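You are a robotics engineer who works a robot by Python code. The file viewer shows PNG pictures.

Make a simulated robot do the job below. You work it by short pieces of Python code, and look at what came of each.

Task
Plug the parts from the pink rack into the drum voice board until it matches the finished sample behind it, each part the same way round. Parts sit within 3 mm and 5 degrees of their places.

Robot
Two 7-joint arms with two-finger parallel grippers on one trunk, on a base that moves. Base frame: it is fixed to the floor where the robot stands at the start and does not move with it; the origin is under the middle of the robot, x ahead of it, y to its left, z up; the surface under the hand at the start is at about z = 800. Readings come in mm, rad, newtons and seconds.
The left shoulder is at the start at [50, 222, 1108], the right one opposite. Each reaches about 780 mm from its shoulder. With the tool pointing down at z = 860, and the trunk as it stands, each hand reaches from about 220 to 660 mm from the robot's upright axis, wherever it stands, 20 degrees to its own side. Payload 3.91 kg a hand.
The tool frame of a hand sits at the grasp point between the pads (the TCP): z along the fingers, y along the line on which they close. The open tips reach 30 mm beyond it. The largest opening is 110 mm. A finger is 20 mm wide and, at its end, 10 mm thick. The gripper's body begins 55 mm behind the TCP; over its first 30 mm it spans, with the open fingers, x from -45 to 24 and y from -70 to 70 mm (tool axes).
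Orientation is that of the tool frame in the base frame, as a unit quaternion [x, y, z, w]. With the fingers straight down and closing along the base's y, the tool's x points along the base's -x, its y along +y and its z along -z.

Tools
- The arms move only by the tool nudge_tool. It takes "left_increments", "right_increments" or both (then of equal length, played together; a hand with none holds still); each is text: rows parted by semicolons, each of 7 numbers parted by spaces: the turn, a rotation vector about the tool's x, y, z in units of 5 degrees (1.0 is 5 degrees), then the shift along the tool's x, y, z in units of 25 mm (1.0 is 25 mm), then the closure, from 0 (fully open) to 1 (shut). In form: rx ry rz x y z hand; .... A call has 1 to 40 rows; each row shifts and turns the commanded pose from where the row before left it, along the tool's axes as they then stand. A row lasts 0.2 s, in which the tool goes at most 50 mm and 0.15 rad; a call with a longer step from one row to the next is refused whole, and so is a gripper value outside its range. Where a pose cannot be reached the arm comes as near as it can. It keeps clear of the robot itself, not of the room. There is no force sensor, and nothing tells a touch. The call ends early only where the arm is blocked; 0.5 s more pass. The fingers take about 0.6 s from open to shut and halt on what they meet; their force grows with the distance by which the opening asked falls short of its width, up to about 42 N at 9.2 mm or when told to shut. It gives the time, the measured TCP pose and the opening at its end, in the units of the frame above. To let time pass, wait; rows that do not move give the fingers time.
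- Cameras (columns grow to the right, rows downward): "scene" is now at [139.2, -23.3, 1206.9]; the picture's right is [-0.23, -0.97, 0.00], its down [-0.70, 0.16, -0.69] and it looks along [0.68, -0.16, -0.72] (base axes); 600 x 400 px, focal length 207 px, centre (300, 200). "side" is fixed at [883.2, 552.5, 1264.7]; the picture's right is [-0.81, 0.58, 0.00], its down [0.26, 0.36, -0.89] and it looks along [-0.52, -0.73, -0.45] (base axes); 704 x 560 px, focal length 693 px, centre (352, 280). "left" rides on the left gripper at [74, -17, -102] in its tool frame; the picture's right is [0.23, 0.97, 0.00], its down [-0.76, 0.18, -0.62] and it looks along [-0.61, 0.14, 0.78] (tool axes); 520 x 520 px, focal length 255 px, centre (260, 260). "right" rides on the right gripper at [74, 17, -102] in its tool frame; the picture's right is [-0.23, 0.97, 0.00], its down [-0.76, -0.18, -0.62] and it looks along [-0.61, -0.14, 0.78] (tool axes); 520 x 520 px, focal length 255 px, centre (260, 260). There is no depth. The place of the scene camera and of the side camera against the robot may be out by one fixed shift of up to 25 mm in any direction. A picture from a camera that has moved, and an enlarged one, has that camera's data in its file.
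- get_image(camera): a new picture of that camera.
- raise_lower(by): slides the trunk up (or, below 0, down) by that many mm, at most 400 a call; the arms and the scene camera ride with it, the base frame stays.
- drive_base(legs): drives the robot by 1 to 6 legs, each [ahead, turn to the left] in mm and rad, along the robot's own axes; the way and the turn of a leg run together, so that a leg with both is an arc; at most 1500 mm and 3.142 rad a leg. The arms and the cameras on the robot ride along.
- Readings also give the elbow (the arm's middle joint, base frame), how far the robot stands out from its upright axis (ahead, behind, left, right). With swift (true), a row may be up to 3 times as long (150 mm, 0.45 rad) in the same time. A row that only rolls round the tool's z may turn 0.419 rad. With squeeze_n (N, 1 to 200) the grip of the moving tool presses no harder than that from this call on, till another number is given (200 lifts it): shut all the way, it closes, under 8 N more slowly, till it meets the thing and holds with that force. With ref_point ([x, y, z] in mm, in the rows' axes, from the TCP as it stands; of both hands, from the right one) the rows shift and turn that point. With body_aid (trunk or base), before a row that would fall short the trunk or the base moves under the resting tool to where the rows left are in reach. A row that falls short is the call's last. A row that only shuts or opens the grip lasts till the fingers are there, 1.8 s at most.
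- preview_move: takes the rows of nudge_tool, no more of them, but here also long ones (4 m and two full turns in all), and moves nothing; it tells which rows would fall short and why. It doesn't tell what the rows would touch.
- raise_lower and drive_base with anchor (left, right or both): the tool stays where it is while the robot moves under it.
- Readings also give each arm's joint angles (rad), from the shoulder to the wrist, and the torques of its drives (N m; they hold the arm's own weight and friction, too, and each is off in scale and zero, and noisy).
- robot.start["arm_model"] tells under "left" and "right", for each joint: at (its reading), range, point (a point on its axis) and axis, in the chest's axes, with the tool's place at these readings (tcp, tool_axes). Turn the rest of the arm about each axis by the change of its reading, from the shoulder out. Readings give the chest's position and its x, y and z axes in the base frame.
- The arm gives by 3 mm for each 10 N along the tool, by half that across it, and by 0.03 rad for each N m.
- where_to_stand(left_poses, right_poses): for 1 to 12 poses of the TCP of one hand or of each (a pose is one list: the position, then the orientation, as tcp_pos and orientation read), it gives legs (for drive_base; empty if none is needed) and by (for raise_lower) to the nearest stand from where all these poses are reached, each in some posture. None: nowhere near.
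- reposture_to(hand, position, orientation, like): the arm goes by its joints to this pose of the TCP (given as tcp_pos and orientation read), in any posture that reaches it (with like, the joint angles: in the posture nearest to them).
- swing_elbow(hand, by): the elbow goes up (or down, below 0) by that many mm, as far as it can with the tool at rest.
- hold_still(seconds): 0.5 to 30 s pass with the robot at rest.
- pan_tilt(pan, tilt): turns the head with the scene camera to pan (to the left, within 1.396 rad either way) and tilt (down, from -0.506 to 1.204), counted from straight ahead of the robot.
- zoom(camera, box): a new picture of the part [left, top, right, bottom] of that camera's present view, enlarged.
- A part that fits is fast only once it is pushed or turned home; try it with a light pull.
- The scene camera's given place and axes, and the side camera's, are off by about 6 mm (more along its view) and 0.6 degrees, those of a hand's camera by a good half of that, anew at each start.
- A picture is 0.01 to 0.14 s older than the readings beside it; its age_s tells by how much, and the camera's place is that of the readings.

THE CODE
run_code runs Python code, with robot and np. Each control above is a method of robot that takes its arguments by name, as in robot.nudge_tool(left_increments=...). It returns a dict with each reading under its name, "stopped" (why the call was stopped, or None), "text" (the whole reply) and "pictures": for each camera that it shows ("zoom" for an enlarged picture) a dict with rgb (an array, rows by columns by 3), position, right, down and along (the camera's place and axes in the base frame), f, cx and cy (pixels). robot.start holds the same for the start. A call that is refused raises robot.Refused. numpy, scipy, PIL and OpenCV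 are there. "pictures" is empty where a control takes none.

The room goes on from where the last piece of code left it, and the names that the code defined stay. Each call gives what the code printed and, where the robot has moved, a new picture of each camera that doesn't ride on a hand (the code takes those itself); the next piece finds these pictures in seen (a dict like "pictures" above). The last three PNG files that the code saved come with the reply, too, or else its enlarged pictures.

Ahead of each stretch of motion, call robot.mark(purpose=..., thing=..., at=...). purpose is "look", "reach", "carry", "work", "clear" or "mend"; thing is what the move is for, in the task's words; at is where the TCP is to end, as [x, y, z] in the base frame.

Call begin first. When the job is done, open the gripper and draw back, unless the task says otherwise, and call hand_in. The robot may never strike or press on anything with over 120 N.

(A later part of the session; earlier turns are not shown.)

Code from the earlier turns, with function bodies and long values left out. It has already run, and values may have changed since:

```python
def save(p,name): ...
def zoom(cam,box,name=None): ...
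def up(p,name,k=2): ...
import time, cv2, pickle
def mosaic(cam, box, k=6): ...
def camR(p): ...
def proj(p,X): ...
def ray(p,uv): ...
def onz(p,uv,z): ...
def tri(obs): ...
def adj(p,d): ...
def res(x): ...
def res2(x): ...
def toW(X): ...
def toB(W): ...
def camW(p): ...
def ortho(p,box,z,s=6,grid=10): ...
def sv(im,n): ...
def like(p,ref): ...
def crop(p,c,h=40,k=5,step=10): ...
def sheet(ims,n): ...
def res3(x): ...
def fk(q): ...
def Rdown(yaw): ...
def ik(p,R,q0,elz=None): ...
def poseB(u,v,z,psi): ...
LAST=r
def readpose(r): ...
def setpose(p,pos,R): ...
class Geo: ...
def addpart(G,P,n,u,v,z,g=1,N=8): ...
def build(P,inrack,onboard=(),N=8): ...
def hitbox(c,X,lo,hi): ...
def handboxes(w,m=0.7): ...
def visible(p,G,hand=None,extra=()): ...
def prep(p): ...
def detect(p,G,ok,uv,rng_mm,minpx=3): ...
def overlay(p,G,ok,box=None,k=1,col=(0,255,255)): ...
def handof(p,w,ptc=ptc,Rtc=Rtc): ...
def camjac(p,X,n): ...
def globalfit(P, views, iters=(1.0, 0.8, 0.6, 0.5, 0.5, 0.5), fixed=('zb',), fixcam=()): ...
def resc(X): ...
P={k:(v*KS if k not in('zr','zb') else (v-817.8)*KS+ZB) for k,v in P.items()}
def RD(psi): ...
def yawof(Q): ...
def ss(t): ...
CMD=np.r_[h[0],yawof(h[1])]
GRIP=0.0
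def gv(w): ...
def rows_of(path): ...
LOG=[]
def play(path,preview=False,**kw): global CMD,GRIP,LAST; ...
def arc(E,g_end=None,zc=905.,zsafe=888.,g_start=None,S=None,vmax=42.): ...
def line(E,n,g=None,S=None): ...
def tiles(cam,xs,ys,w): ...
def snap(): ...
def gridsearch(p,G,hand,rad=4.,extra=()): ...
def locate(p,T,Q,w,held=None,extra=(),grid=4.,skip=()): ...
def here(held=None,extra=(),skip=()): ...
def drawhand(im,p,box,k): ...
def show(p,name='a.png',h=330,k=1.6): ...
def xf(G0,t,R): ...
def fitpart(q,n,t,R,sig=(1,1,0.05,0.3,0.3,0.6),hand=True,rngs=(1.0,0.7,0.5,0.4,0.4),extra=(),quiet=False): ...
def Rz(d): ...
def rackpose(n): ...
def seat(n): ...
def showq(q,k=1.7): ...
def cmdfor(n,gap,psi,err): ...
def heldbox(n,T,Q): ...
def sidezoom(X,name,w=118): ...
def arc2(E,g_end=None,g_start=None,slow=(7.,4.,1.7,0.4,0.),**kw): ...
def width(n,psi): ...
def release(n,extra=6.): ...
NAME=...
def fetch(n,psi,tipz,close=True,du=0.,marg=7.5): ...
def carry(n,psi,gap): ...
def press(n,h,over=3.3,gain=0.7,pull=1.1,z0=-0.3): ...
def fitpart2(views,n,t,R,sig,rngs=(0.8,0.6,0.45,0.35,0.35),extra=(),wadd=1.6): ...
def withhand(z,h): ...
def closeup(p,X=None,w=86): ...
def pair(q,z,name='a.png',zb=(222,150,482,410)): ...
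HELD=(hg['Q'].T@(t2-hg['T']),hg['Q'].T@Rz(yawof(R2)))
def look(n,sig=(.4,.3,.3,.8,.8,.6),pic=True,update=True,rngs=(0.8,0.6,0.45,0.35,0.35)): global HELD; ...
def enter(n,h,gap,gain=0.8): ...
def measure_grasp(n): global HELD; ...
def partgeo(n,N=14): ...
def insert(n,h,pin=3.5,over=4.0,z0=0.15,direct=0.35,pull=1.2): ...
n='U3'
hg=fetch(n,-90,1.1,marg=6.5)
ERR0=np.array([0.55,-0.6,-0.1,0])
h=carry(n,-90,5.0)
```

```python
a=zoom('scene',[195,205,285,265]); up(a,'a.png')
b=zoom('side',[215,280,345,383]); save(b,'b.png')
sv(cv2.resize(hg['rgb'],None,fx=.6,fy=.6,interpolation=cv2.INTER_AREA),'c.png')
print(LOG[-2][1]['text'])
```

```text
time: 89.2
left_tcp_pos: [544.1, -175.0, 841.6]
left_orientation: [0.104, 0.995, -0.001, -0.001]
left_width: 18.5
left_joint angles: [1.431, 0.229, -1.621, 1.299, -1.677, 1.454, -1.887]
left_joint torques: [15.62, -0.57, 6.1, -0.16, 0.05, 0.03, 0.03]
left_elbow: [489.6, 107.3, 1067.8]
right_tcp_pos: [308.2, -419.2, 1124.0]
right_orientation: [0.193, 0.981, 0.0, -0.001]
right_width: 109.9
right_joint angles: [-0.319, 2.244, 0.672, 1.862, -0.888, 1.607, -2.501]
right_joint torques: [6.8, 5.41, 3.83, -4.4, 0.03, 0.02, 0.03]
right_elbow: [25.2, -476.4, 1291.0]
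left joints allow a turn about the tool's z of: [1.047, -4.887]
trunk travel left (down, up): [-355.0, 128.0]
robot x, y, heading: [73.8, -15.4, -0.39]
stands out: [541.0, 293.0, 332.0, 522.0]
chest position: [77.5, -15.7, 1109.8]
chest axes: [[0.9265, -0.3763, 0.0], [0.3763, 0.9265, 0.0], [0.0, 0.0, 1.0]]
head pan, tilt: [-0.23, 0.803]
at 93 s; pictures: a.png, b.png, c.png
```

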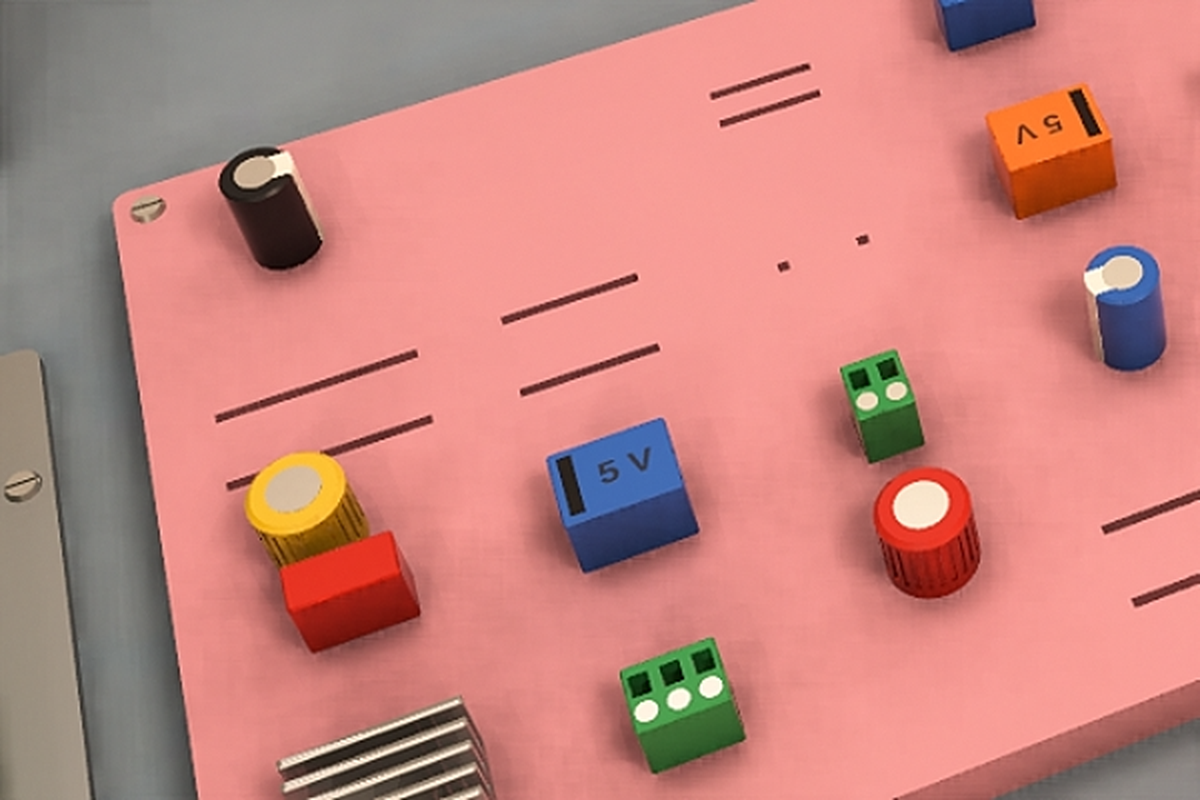

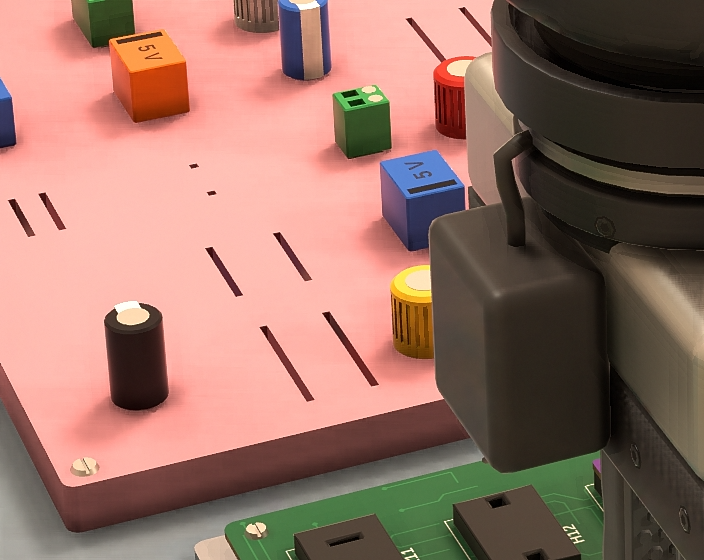

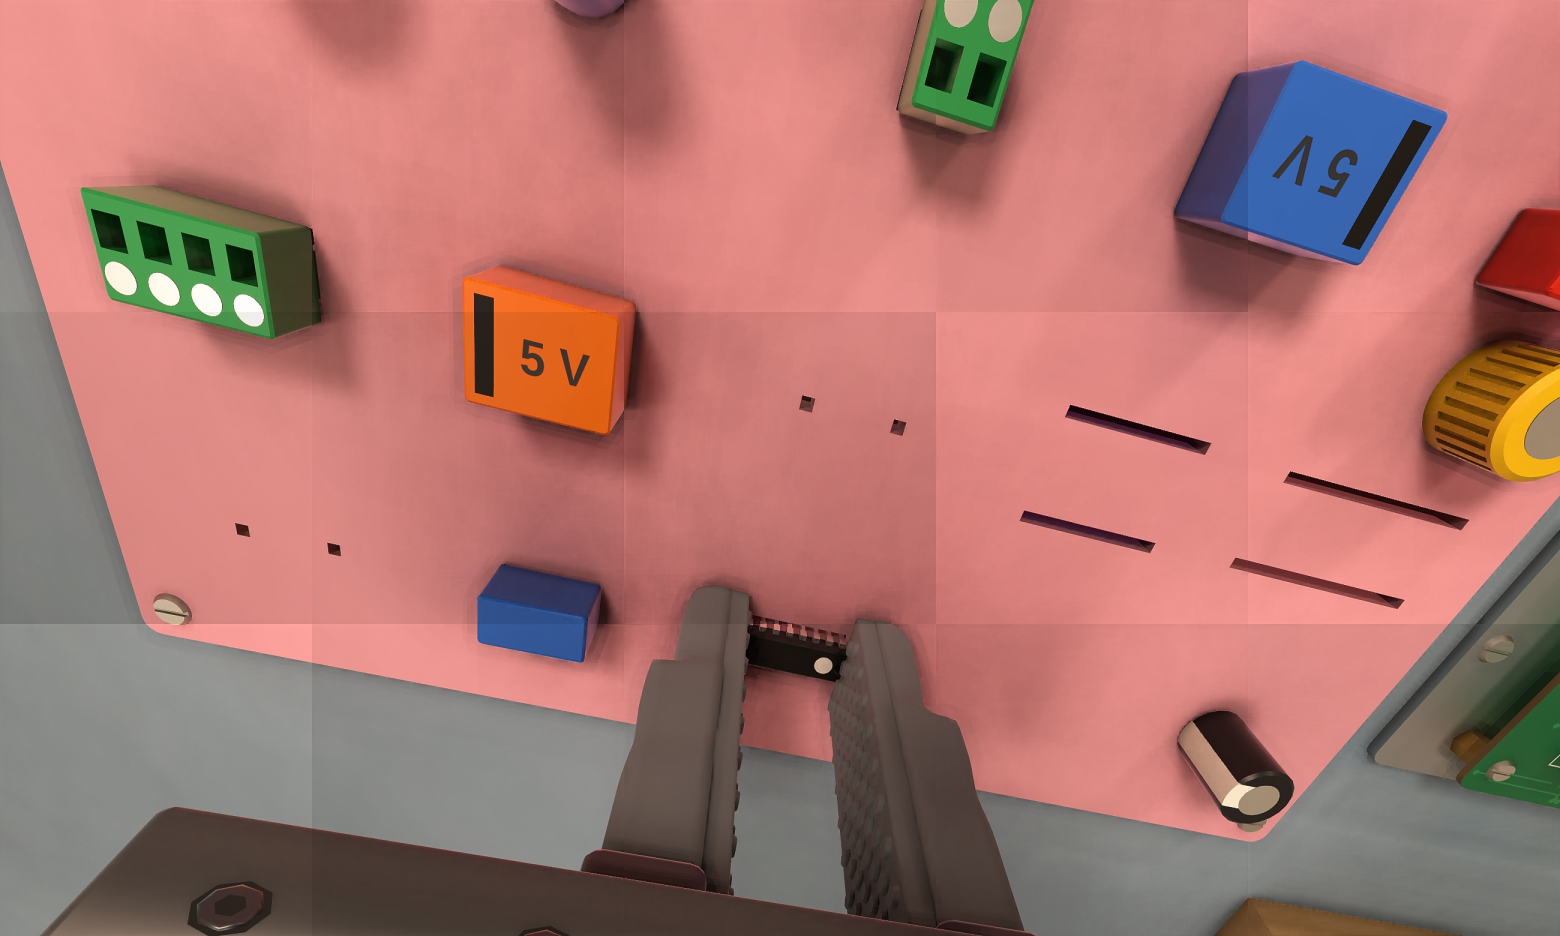

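```python
X=onz(hg,(1527/.6,400/.6),P['zr']+8); print('rough knob',X)
P['r.RV18.u'],P['r.RV18.v']=164.,5.
h=insert(n,h)
```

```text
rough knob [161.62   4.4  820.42]
t 94.3 rows 3 stopped None cmd [-24.17  19.34 852.33 -90.14] read-cmd [ 0.93 -0.87 -0.83] w 18.5 q [ 1.37  1.16 -1.59  1.97 -1.72  1.42 -2.14]
  located n=805 med=0.034 sd [0.04 0.05 0.02] tip [-23.49  19.18 823.07] tilt [ 0.02 -0.06] err [ 0.69 -0.15  0.74  0.15]
  part2 U3 [(82, 0.062)] t [-23.55  18.75 821.99] rot [-0.01  0.21  0.14] sd [0.08 0.16 0.26] [0.78 0.73 0.5 ]
  OFF SEAT [0.64 0.68 3.27 0.14] in tool [ 0.43  0.06 31.08] was [ 0.41  0.06 31.11]
NOT ENTERED
at 94 s; pictures: scene, side, a.png
```

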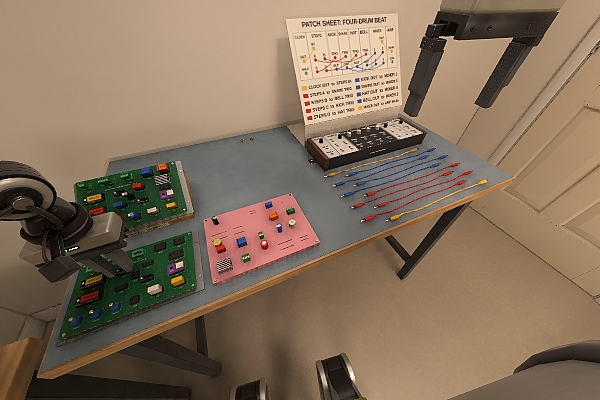

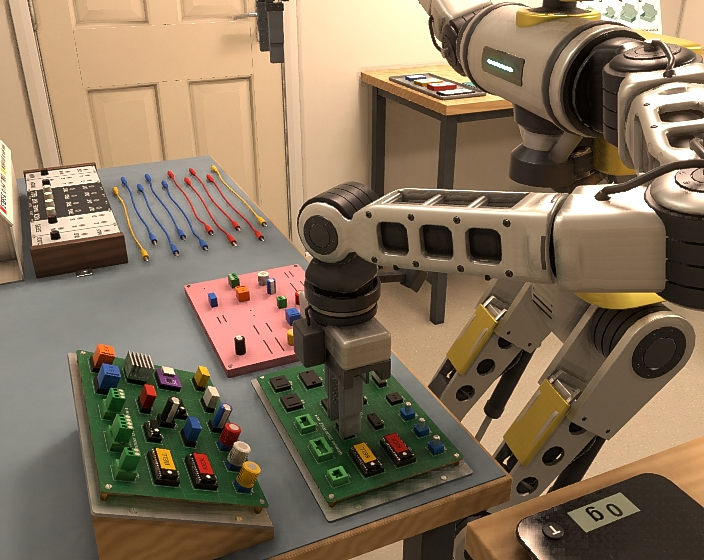

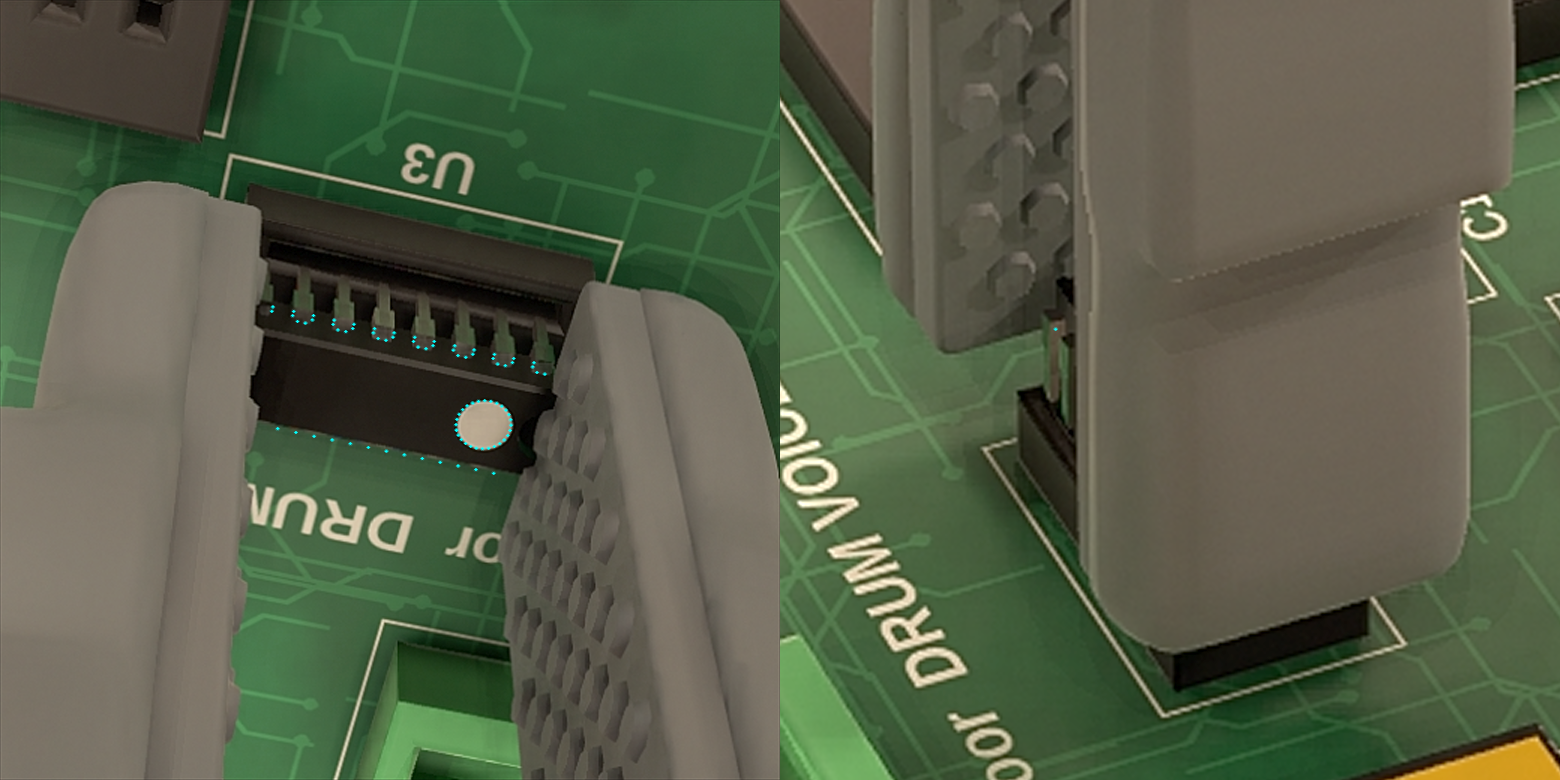

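```python
E=CMD+[-0.45,-0.5,0.5,0]
play([[*E,GRIP],[*E,GRIP],[*(E+[0,0,-0.7,0]),GRIP]]); h=look(n)
if h['off'][2]<2.9 and np.abs(h['off'][:2]).max()<0.65: h=press(n,h,over=4.0,gain=0.5,pull=1.2,z0=0.15)
```

```text
t 95.1 rows 3 stopped None cmd [-24.62  18.84 852.13 -90.14] read-cmd [-0.09 -2.11 -0.33] w 18.5 q [ 1.37  1.17 -1.59  1.98 -1.72  1.41 -2.14]
  located n=814 med=0.035 sd [0.04 0.05 0.02] tip [-23.91  18.29 821.96] tilt [ 0.04 -0.05] err [ 0.71 -0.54 -0.17  0.16]
  part2 U3 [(83, 0.06)] t [-23.97  17.84 820.9 ] rot [-0.02  0.32  0.19] sd [0.08 0.16 0.26] [0.78 0.73 0.5 ]
  OFF SEAT [ 0.22 -0.23  2.19  0.19] in tool [ 0.45  0.06 31.05] was [ 0.43  0.06 31.08]
t 97.1 rows 9 stopped None cmd [-24.73  18.95 851.29 -90.24] read-cmd [ 0.56 -1.39 -3.19] w 18.5 q [ 1.37  1.16 -1.59  1.97 -1.73  1.41 -2.14]
  located n=803 med=0.039 sd [0.04 0.05 0.02] tip [-24.21  18.63 819.88] tilt [-0.02 -0.05] err [ 0.52 -0.32 -1.42  0.23]
  part2 U3 [(83, 0.037)] t [-24.27  18.2  818.89] rot [-0.02  0.33  0.29] sd [0.08 0.15 0.26] [0.77 0.71 0.48]
  OFF SEAT [-0.08  0.13  0.17  0.29] in tool [ 0.44  0.06 30.99] was [ 0.45  0.06 31.05]
at 97 s; pictures: scene, side, a.png
```

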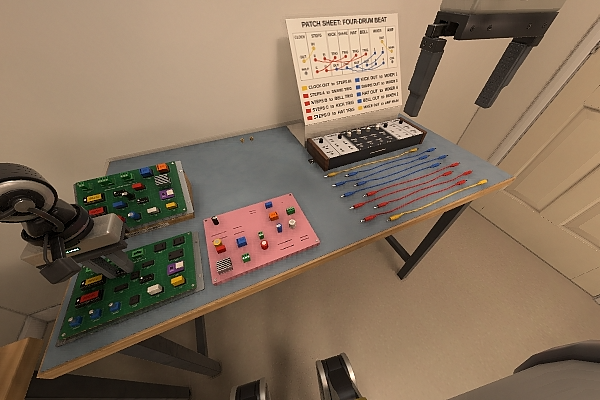

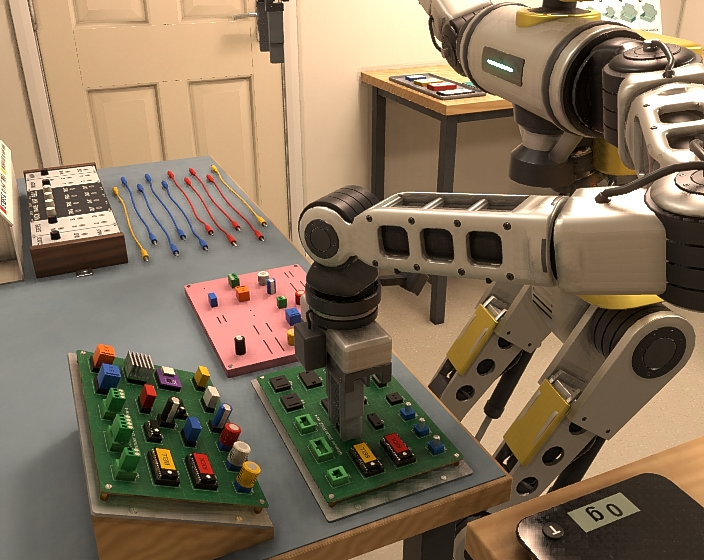

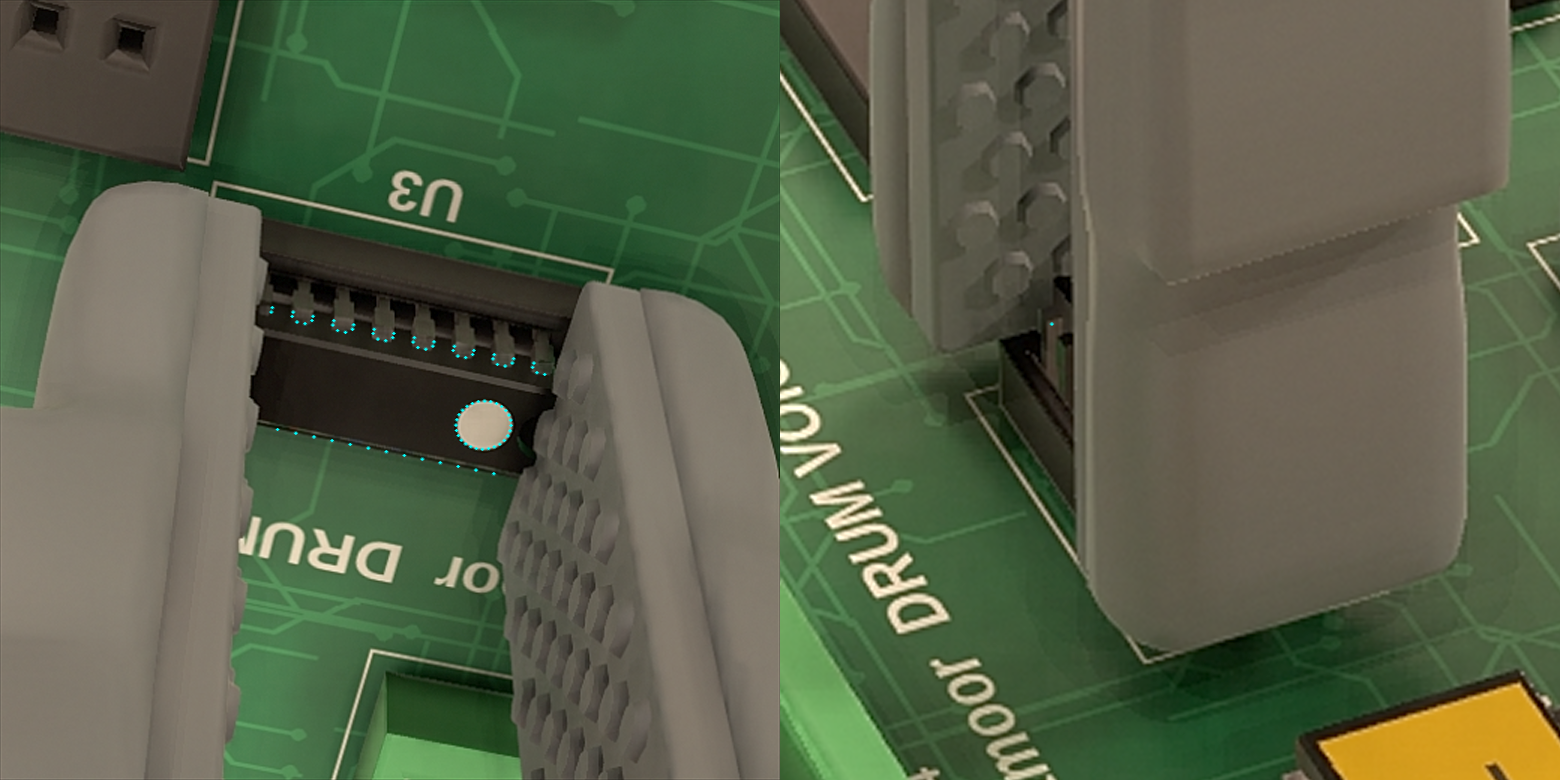

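```python
def arc2(E,g_end=None,S=None,zc=905.,zup=888.,zdn=892.,vmax=42.):
    S=CMD.copy() if S is None else np.array(S,float); E=np.array(E,float); g0=GRIP; g1=g0 if g_end is None else g_end
    D=np.linalg.norm(E[:2]-S[:2]); dy=abs(E[3]-S[3]); n2=max(4,1.6*D/vmax,1.25*dy/8.3); n1,n3=3.,6.; tt=np.linspace(0,1,101); ze=E[2]+3.5
    a=n1*tt[np.argmax(S[2]+(zc-S[2])*ss(tt)>=zup)]; b=n3*tt[np.argmax(ze+(zc-ze)*ss(tt)>=zdn)]
    N=int(np.ceil(a+n2+b)); out=[]
    def trap(x,e=0.2):
        x=np.clip(x,0,1); return (x*x/(2*e) if x<e else (1-e-(1-x)**2/(2*e) if x>1-e else x-e/2))/(1-e)
    for t in range(1,N+1):
        x=np.clip((t-a)/(N-a-b),0,1); z=S[2]+(zc-S[2])*ss(t/n1)-(zc-ze)*ss((t-(N-n3))/n3); hx=ss(1-(1-x)**1.15)
        out.append([*(S[:2]+(E[:2]-S[:2])*hx),z,S[3]+(E[3]-S[3])*trap(x),g0 if x<=0.1 else g1])
    return out+[[E[0],E[1],E[2]+s,E[3],g1] for s in(1.7,0.4,0.)]
def fetch(n,psi,tipz,close=True,du=0.,dv=0.,marg=7.5):
    t,R=rackpose(n); E=np.r_[t[0]+du,t[1]+dv,t[2]+tipz+30,psi]-ERR0
    robot.mark(purpose='reach',thing=NAME[n],at=list(toB(E[:3])))
    path=arc2(E,g_end=gv(width(n,psi)+marg),zc=902.,zup=882.,zdn=889.)
    if close: path+=[[*E,1.0]]
    pv=play(path,preview=True)
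    if 'every row is in reach' not in pv: print(pv); raise Exception('not in reach')
    play(path)
    if close: return measure_grasp(n)
def insert(n,h,pin=3.5,over=4.0,z0=0.15,direct=0.35,pull=1.2):
    if np.abs(h['off'][:2]).max()>direct:
        h=enter(n,h,pin-1.5,gain=0.55)
        if not(h['off'][2]<pin-0.55 and np.abs(h['off'][:2]).max()<0.7): print('NOT ENTERED'); return h
    return press(n,h,over=over,gain=0.5,pull=pull,z0=z0)
release('U3')
n='J14'; ERR0=np.array([0.3,-0.1,-0.1,0])
hg=fetch(n,-90,5.0)
assert abs(LAST['left_width']-19.2)<1.2
ERR0=np.array([0.4,-0.3,0,0])
pp=arc2(cmdfor(n,9.,90,ERR0),S=CMD+[0,0,2.5,0]); print(len(pp)+1)
```

```text
t 97.7 rows 1 stopped None cmd [-24.73  18.95 851.29 -90.24] read-cmd [ 1.12 -0.66 -0.79] w 25.8 q [ 1.37  1.16 -1.59  1.97 -1.72  1.41 -2.14]
t 102.9 rows 24 stopped None cmd [345.43  31.23 847.52 -90.  ] read-cmd [ 1.16 -0.52 -0.42] w 19.3 q [ 1.43 -0.04 -1.6   1.15 -1.69  1.49 -1.77]
  located n=364 med=0.062 sd [0.05 0.06 0.05] tip [346.35  31.52 817.76] tilt [ 0.1  -0.13] err [0.92 0.29 0.24 0.03]
  part2 J14 [(87, 0.04)] t [346.33  31.12 812.43] rot [-0.8  -0.27  0.23] sd [0.12 0.12 0.15] [0.47 0.54 0.46]
  moved in rack [ 0.6  -0.01  0.01]
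  in tool [ 0.41  0.03 35.33]
37
at 103 s; pictures: scene, side, b.png
```

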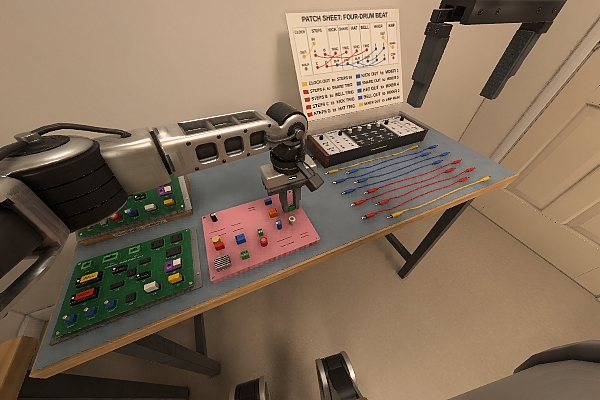

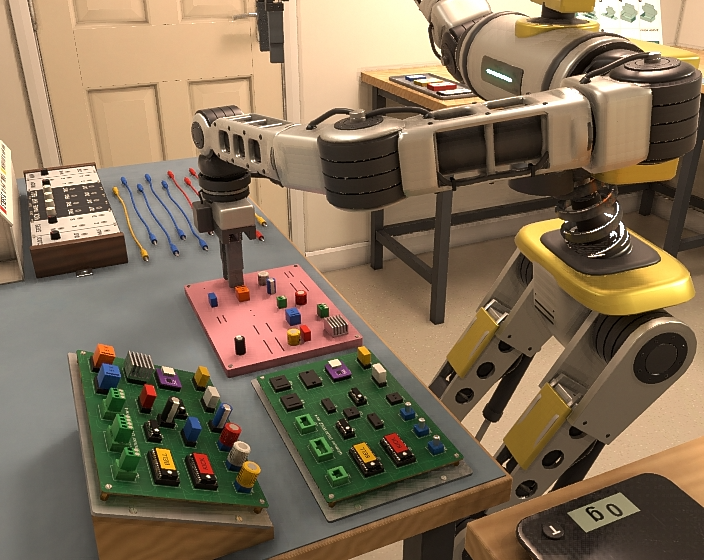

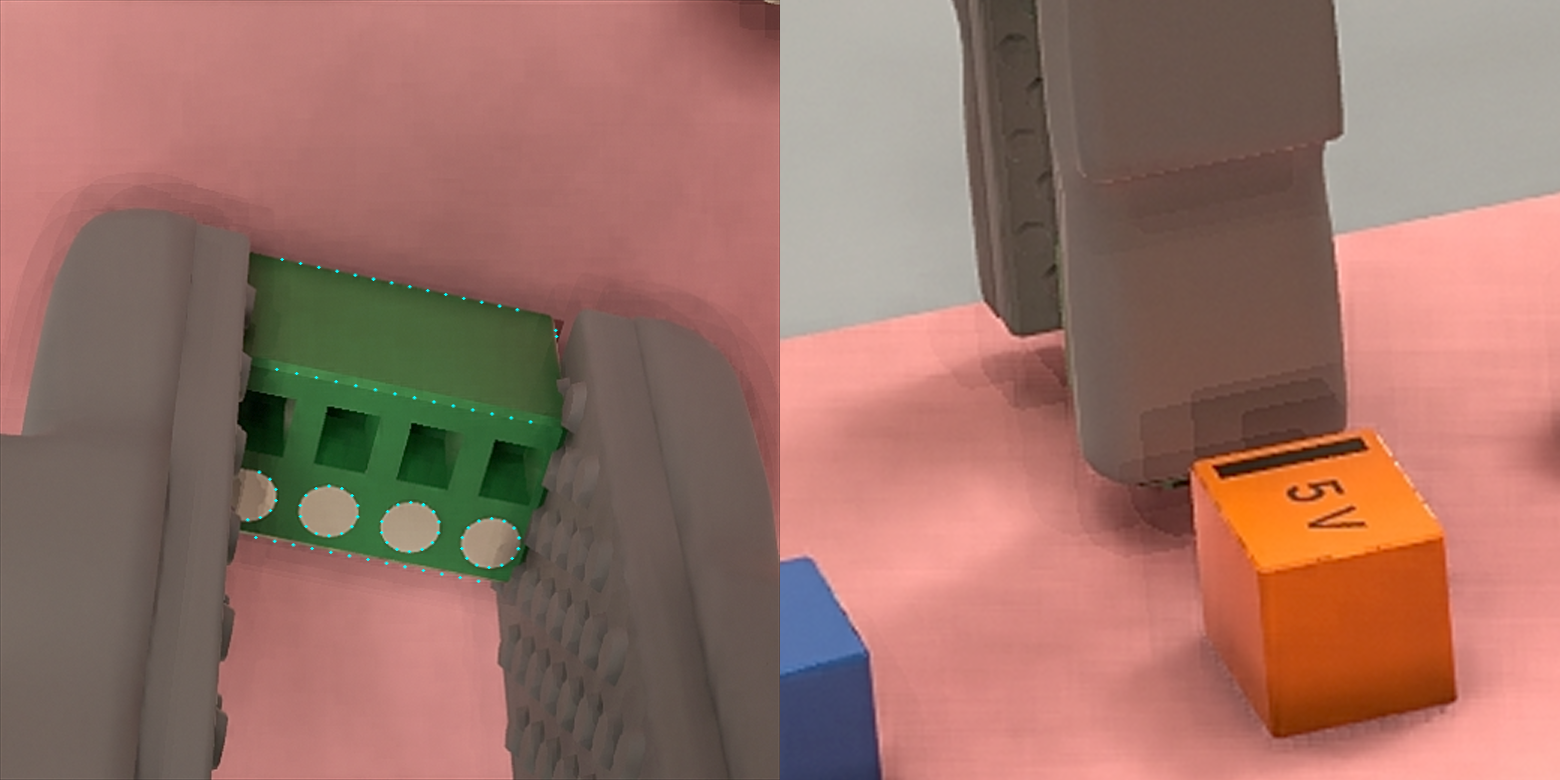

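```python
def level(h):
    global HELD
    R=h['Q']@HELD[1]; HELD=(HELD[0],h['Q'].T@Rz(yawof(R)))
level(hg)
h=carry(n,90,9.0)
```

```text
t 110.6 rows 37 stopped None cmd [-43.62  51.98 865.62  89.8 ] read-cmd [-0.4  -2.65 -0.82] w 18.8 q [ 1.37  1.16 -1.49  1.85 -1.67  1.5   0.87]
  located n=458 med=0.049 sd [0.05 0.07 0.04] tip [-43.54  50.89 836.19] tilt [-0.18 -0.14] err [ 0.08 -1.09  0.57 -0.02]
  part2 J14 [(76, 0.041), (4, 0.161)] t [-43.43  51.35 830.96] rot [ 0.66 -0.32  0.07] sd [0.16 0.15 0.24] [0.52 0.64 0.46]
  OFF SEAT [-0.24 -0.74  9.66  0.07] in tool [ 0.48  0.09 35.23] was [ 0.41  0.03 35.33]
at 111 s; pictures: scene, side, a.png
```

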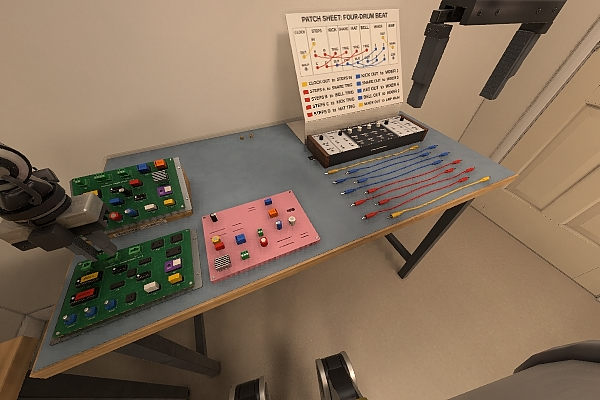

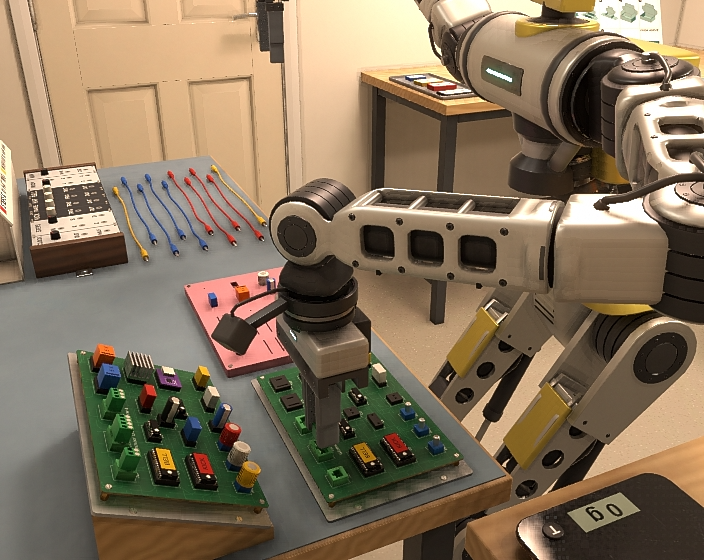

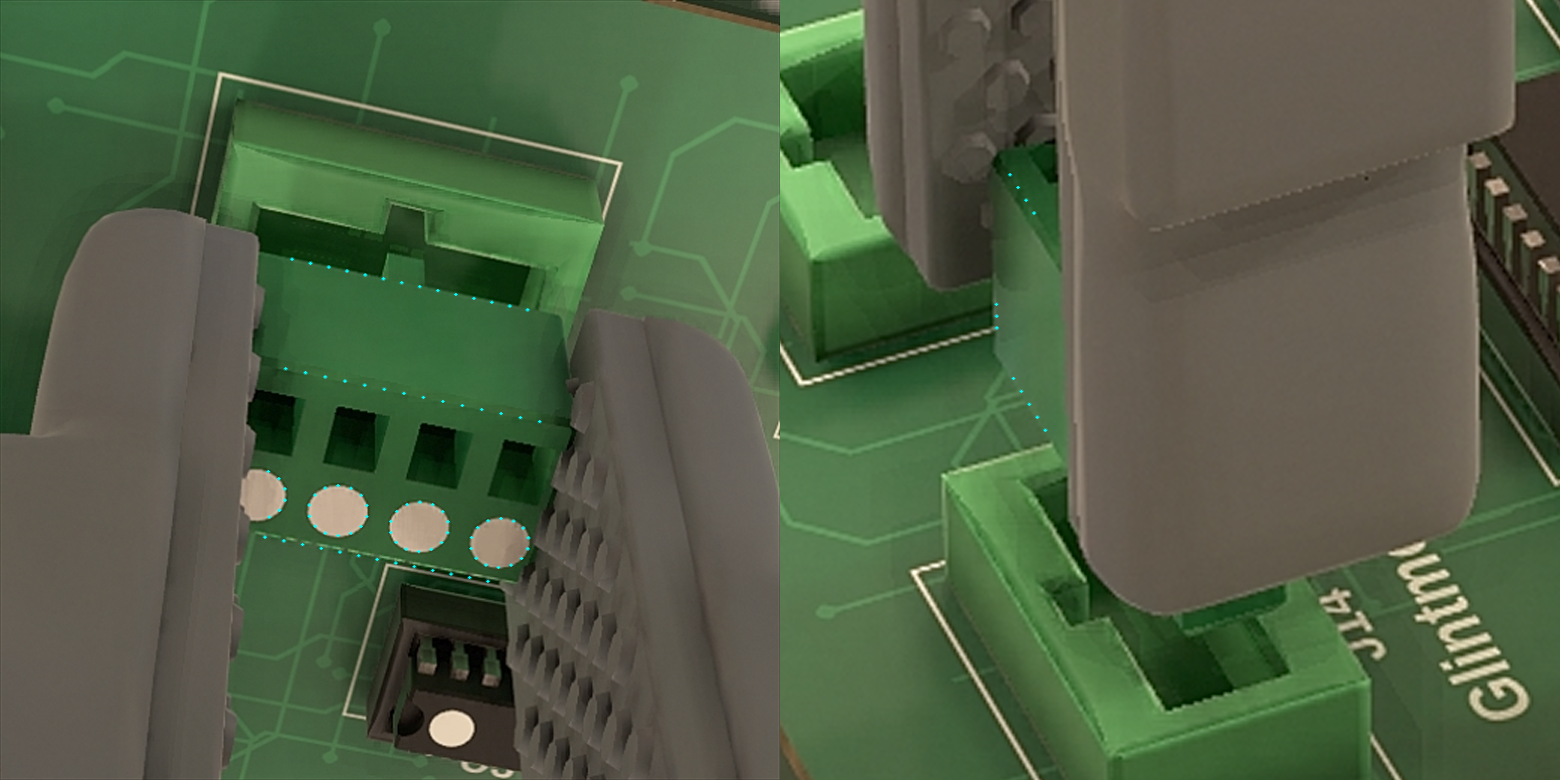

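```python
z=h['z']; f=lambda x,y:(222+(x-780)/3,150+y/3)
A=onz(z,f(1168,712),821.5)-seat(n); B=onz(z,f(1288,676),821.5)-seat(n); print('hole corners',A,B)
for uu in(-9.0,-9.4,-9.8):
    o=[]
    for pt in((1183,633),(1285,605)):
        d=ray(z,f(*pt)); X=z['position']+d*(h['t'][0]+uu-z['position'][0])/d[0]; o.append(X-h['t'])
    print(uu,o)
sv(ortho(h['q'],(seat(n)[0]-15,seat(n)[1]-3,seat(n)[0]+15,seat(n)[1]+10),821.5,s=30,grid=1),'a.png'); print(seat(n))
```

```text
hole corners [-10.77   3.57   0.21] [-10.76  -3.41   0.21]
-9.0 [array([-9.  ,  2.75, -5.77]), array([-9.  , -3.18, -5.92])]
-9.4 [array([-9.4 ,  2.9 , -5.41]), array([-9.4 , -3.02, -5.56])]
-9.8 [array([-9.8 ,  3.06, -5.04]), array([-9.8 , -2.86, -5.2 ])]
[-43.19  52.09 821.29]
at 111 s; pictures: a.png
```

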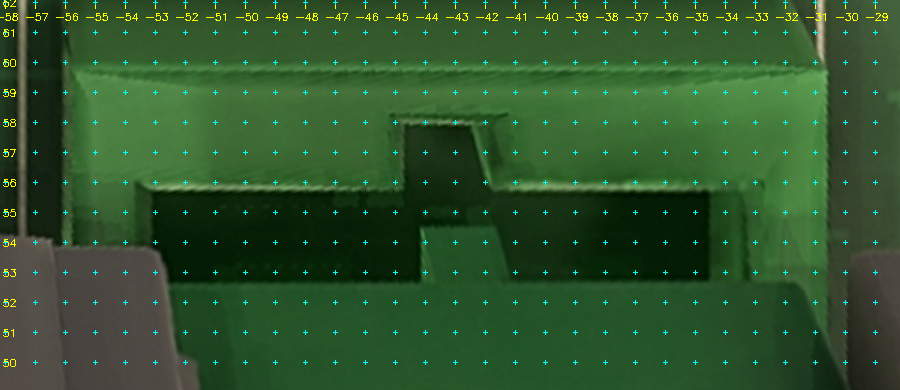

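```python
h=insert(n,h,pin=5.2,over=4.5,z0=0.15)
```

```text
t 111.9 rows 5 stopped None cmd [-43.48  52.39 859.66  89.77] read-cmd [ 0.03 -0.9  -0.56] w 18.8 q [ 1.36  1.15 -1.5   1.84 -1.68  1.48  0.87]
  located n=431 med=0.041 sd [0.06 0.07 0.04] tip [-43.22  51.57 830.15] tilt [-0.16 -0.18] err [ 0.26 -0.82  0.5   0.04]
  part2 J14 [(80, 0.03), (8, 0.017)] t [-43.12  52.09 824.88] rot [ 1.05 -0.31  0.15] sd [0.16 0.13 0.24] [0.46 0.63 0.44]
  OFF SEAT [ 0.07 -0.01  3.58  0.14] in tool [ 0.53  0.08 35.27] was [ 0.48  0.09 35.23]
t 114.2 rows 10 stopped None cmd [-43.52  52.39 857.42  89.7 ] read-cmd [ 0.69 -0.46 -1.52] w 18.8 q [ 1.35  1.15 -1.5   1.84 -1.69  1.48  0.87]
  located n=423 med=0.042 sd [0.06 0.07 0.04] tip [-43.21  51.64 826.62] tilt [-0.29 -0.05] err [ 0.31 -0.75 -0.8   0.11]
  part2 J14 [(76, 0.026), (8, 0.026)] t [-43.12  52.19 821.35] rot [ 1.12 -0.18  0.2 ] sd [0.16 0.14 0.24] [0.46 0.64 0.45]
  OFF SEAT [0.07 0.09 0.05 0.2 ] in tool [ 0.57  0.08 35.27] was [ 0.53  0.08 35.27]
at 114 s; pictures: scene, side, a.png
```

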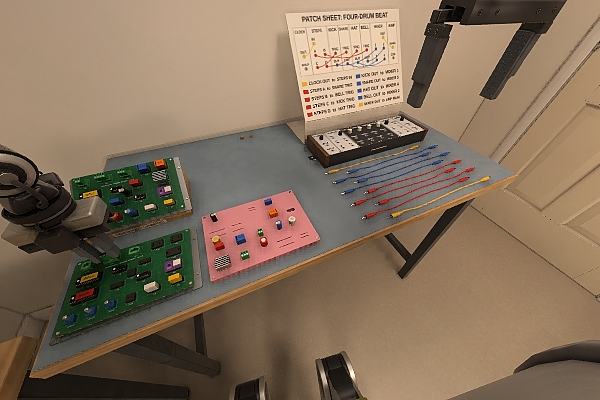

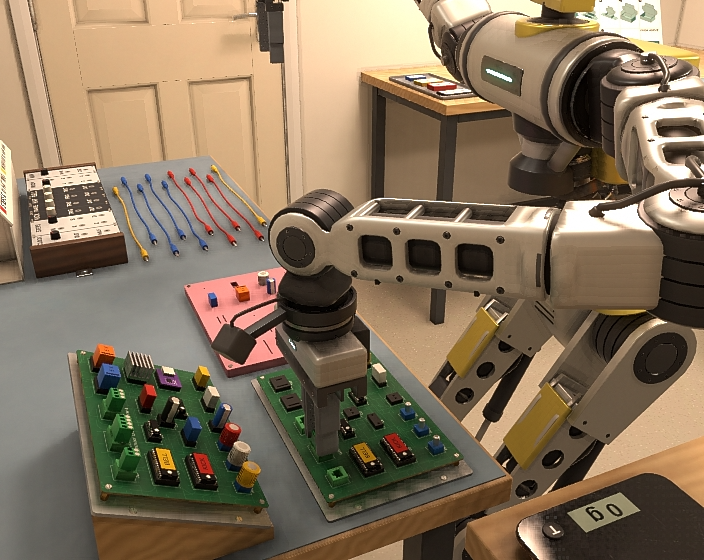

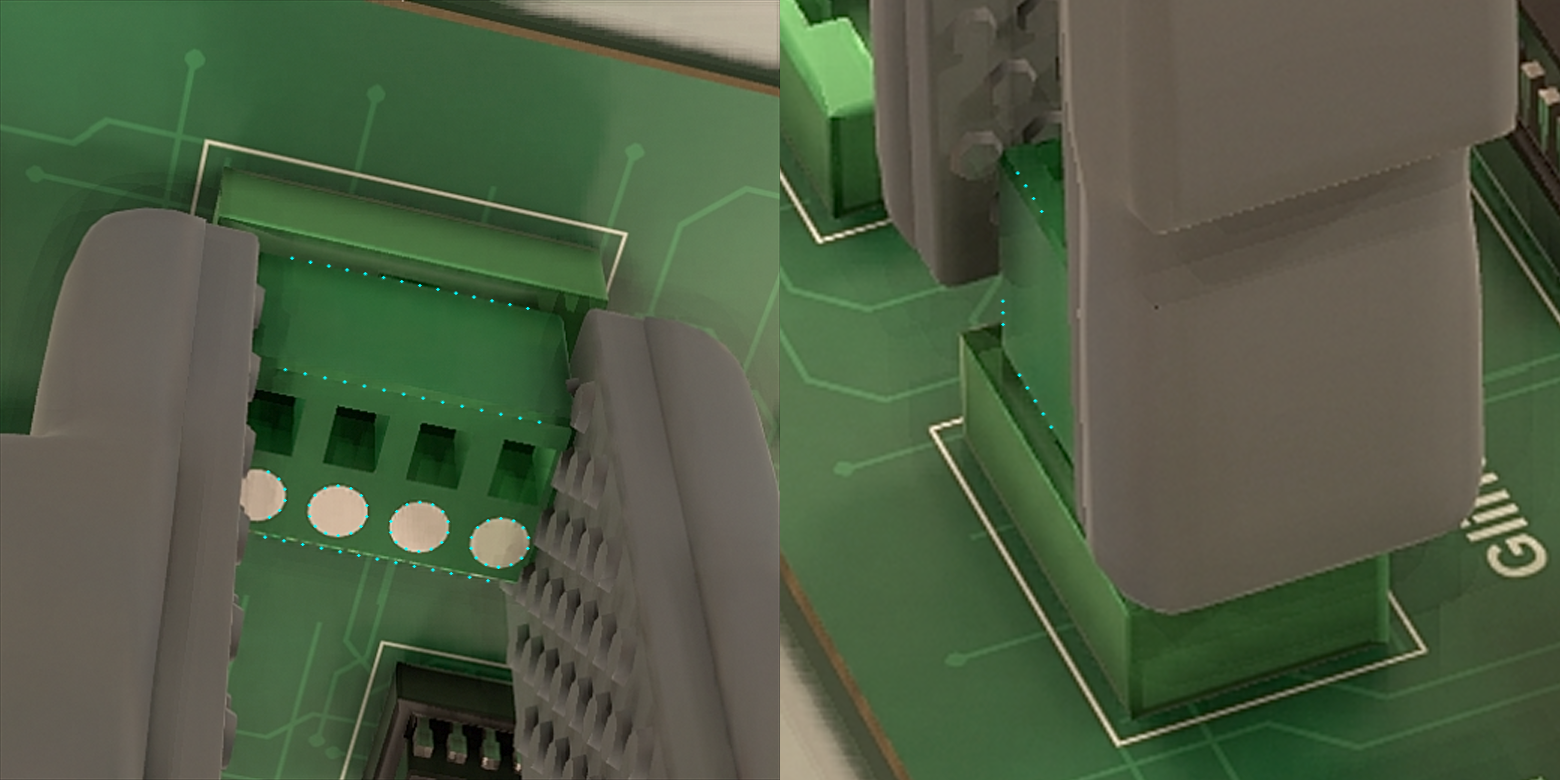

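```python
release('J14')
n='K11'; ERR0=np.array([0.4,-0.2,0,0])
hg=fetch(n,90,5.5); level(hg)
assert abs(LAST['left_width']-18.8)<1.3
ERR0=np.array([0.5,-0.5,0,0])
h=carry(n,-90,5.8)
```

```text
t 114.8 rows 1 stopped None cmd [-43.52  52.39 857.42  89.7 ] read-cmd [ 0.24 -2.7  -0.22] w 26.0 q [ 1.36  1.15 -1.5   1.84 -1.69  1.48  0.87]
t 119.8 rows 23 stopped None cmd [300.4   31.28 847.92  90.  ] read-cmd [ 0.88 -1.92 -1.02] w 18.7 q [ 1.4   0.12 -1.55  1.34 -1.73  1.53  1.4 ]
  located n=392 med=0.084 sd [0.05 0.1  0.02] tip [301.39  30.94 817.68] tilt [-0.22 -0.07] err [ 0.99 -0.34 -0.23  0.19]
  part2 K11 [(68, 0.019), (8, 0.146)] t [301.39  30.77 812.45] rot [ 0.61 -0.07  0.09] sd [0.13 0.11 0.14] [0.42 0.54 0.43]
  moved in rack [ 0.59 -0.32  0.03]
  in tool [-0.16 -0.01 35.24]
t 127.4 rows 37 stopped None cmd [ 79.3   52.44 859.98 -89.91] read-cmd [ 0.48 -1.64  0.22] w 18.7 q [ 1.41  0.81 -1.54  1.79 -1.7   1.51 -1.98]
  located n=806 med=0.029 sd [0.03 0.04 0.02] tip [ 79.31  51.7  830.84] tilt [-0.28 -0.09] err [ 0.01 -0.74  0.86  0.35]
  part2 K11 [(70, 0.018), (16, 0.077)] t [ 79.31  51.92 825.47] rot [-1.   -0.16  0.36] sd [0.15 0.09 0.13] [0.37 0.62 0.44]
  OFF SEAT [-0.5  -0.18  6.53  0.36] in tool [-0.24  0.01 35.36] was [-0.16 -0.01 35.24]
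at 127 s; pictures: scene, side, b.png, a.png
```

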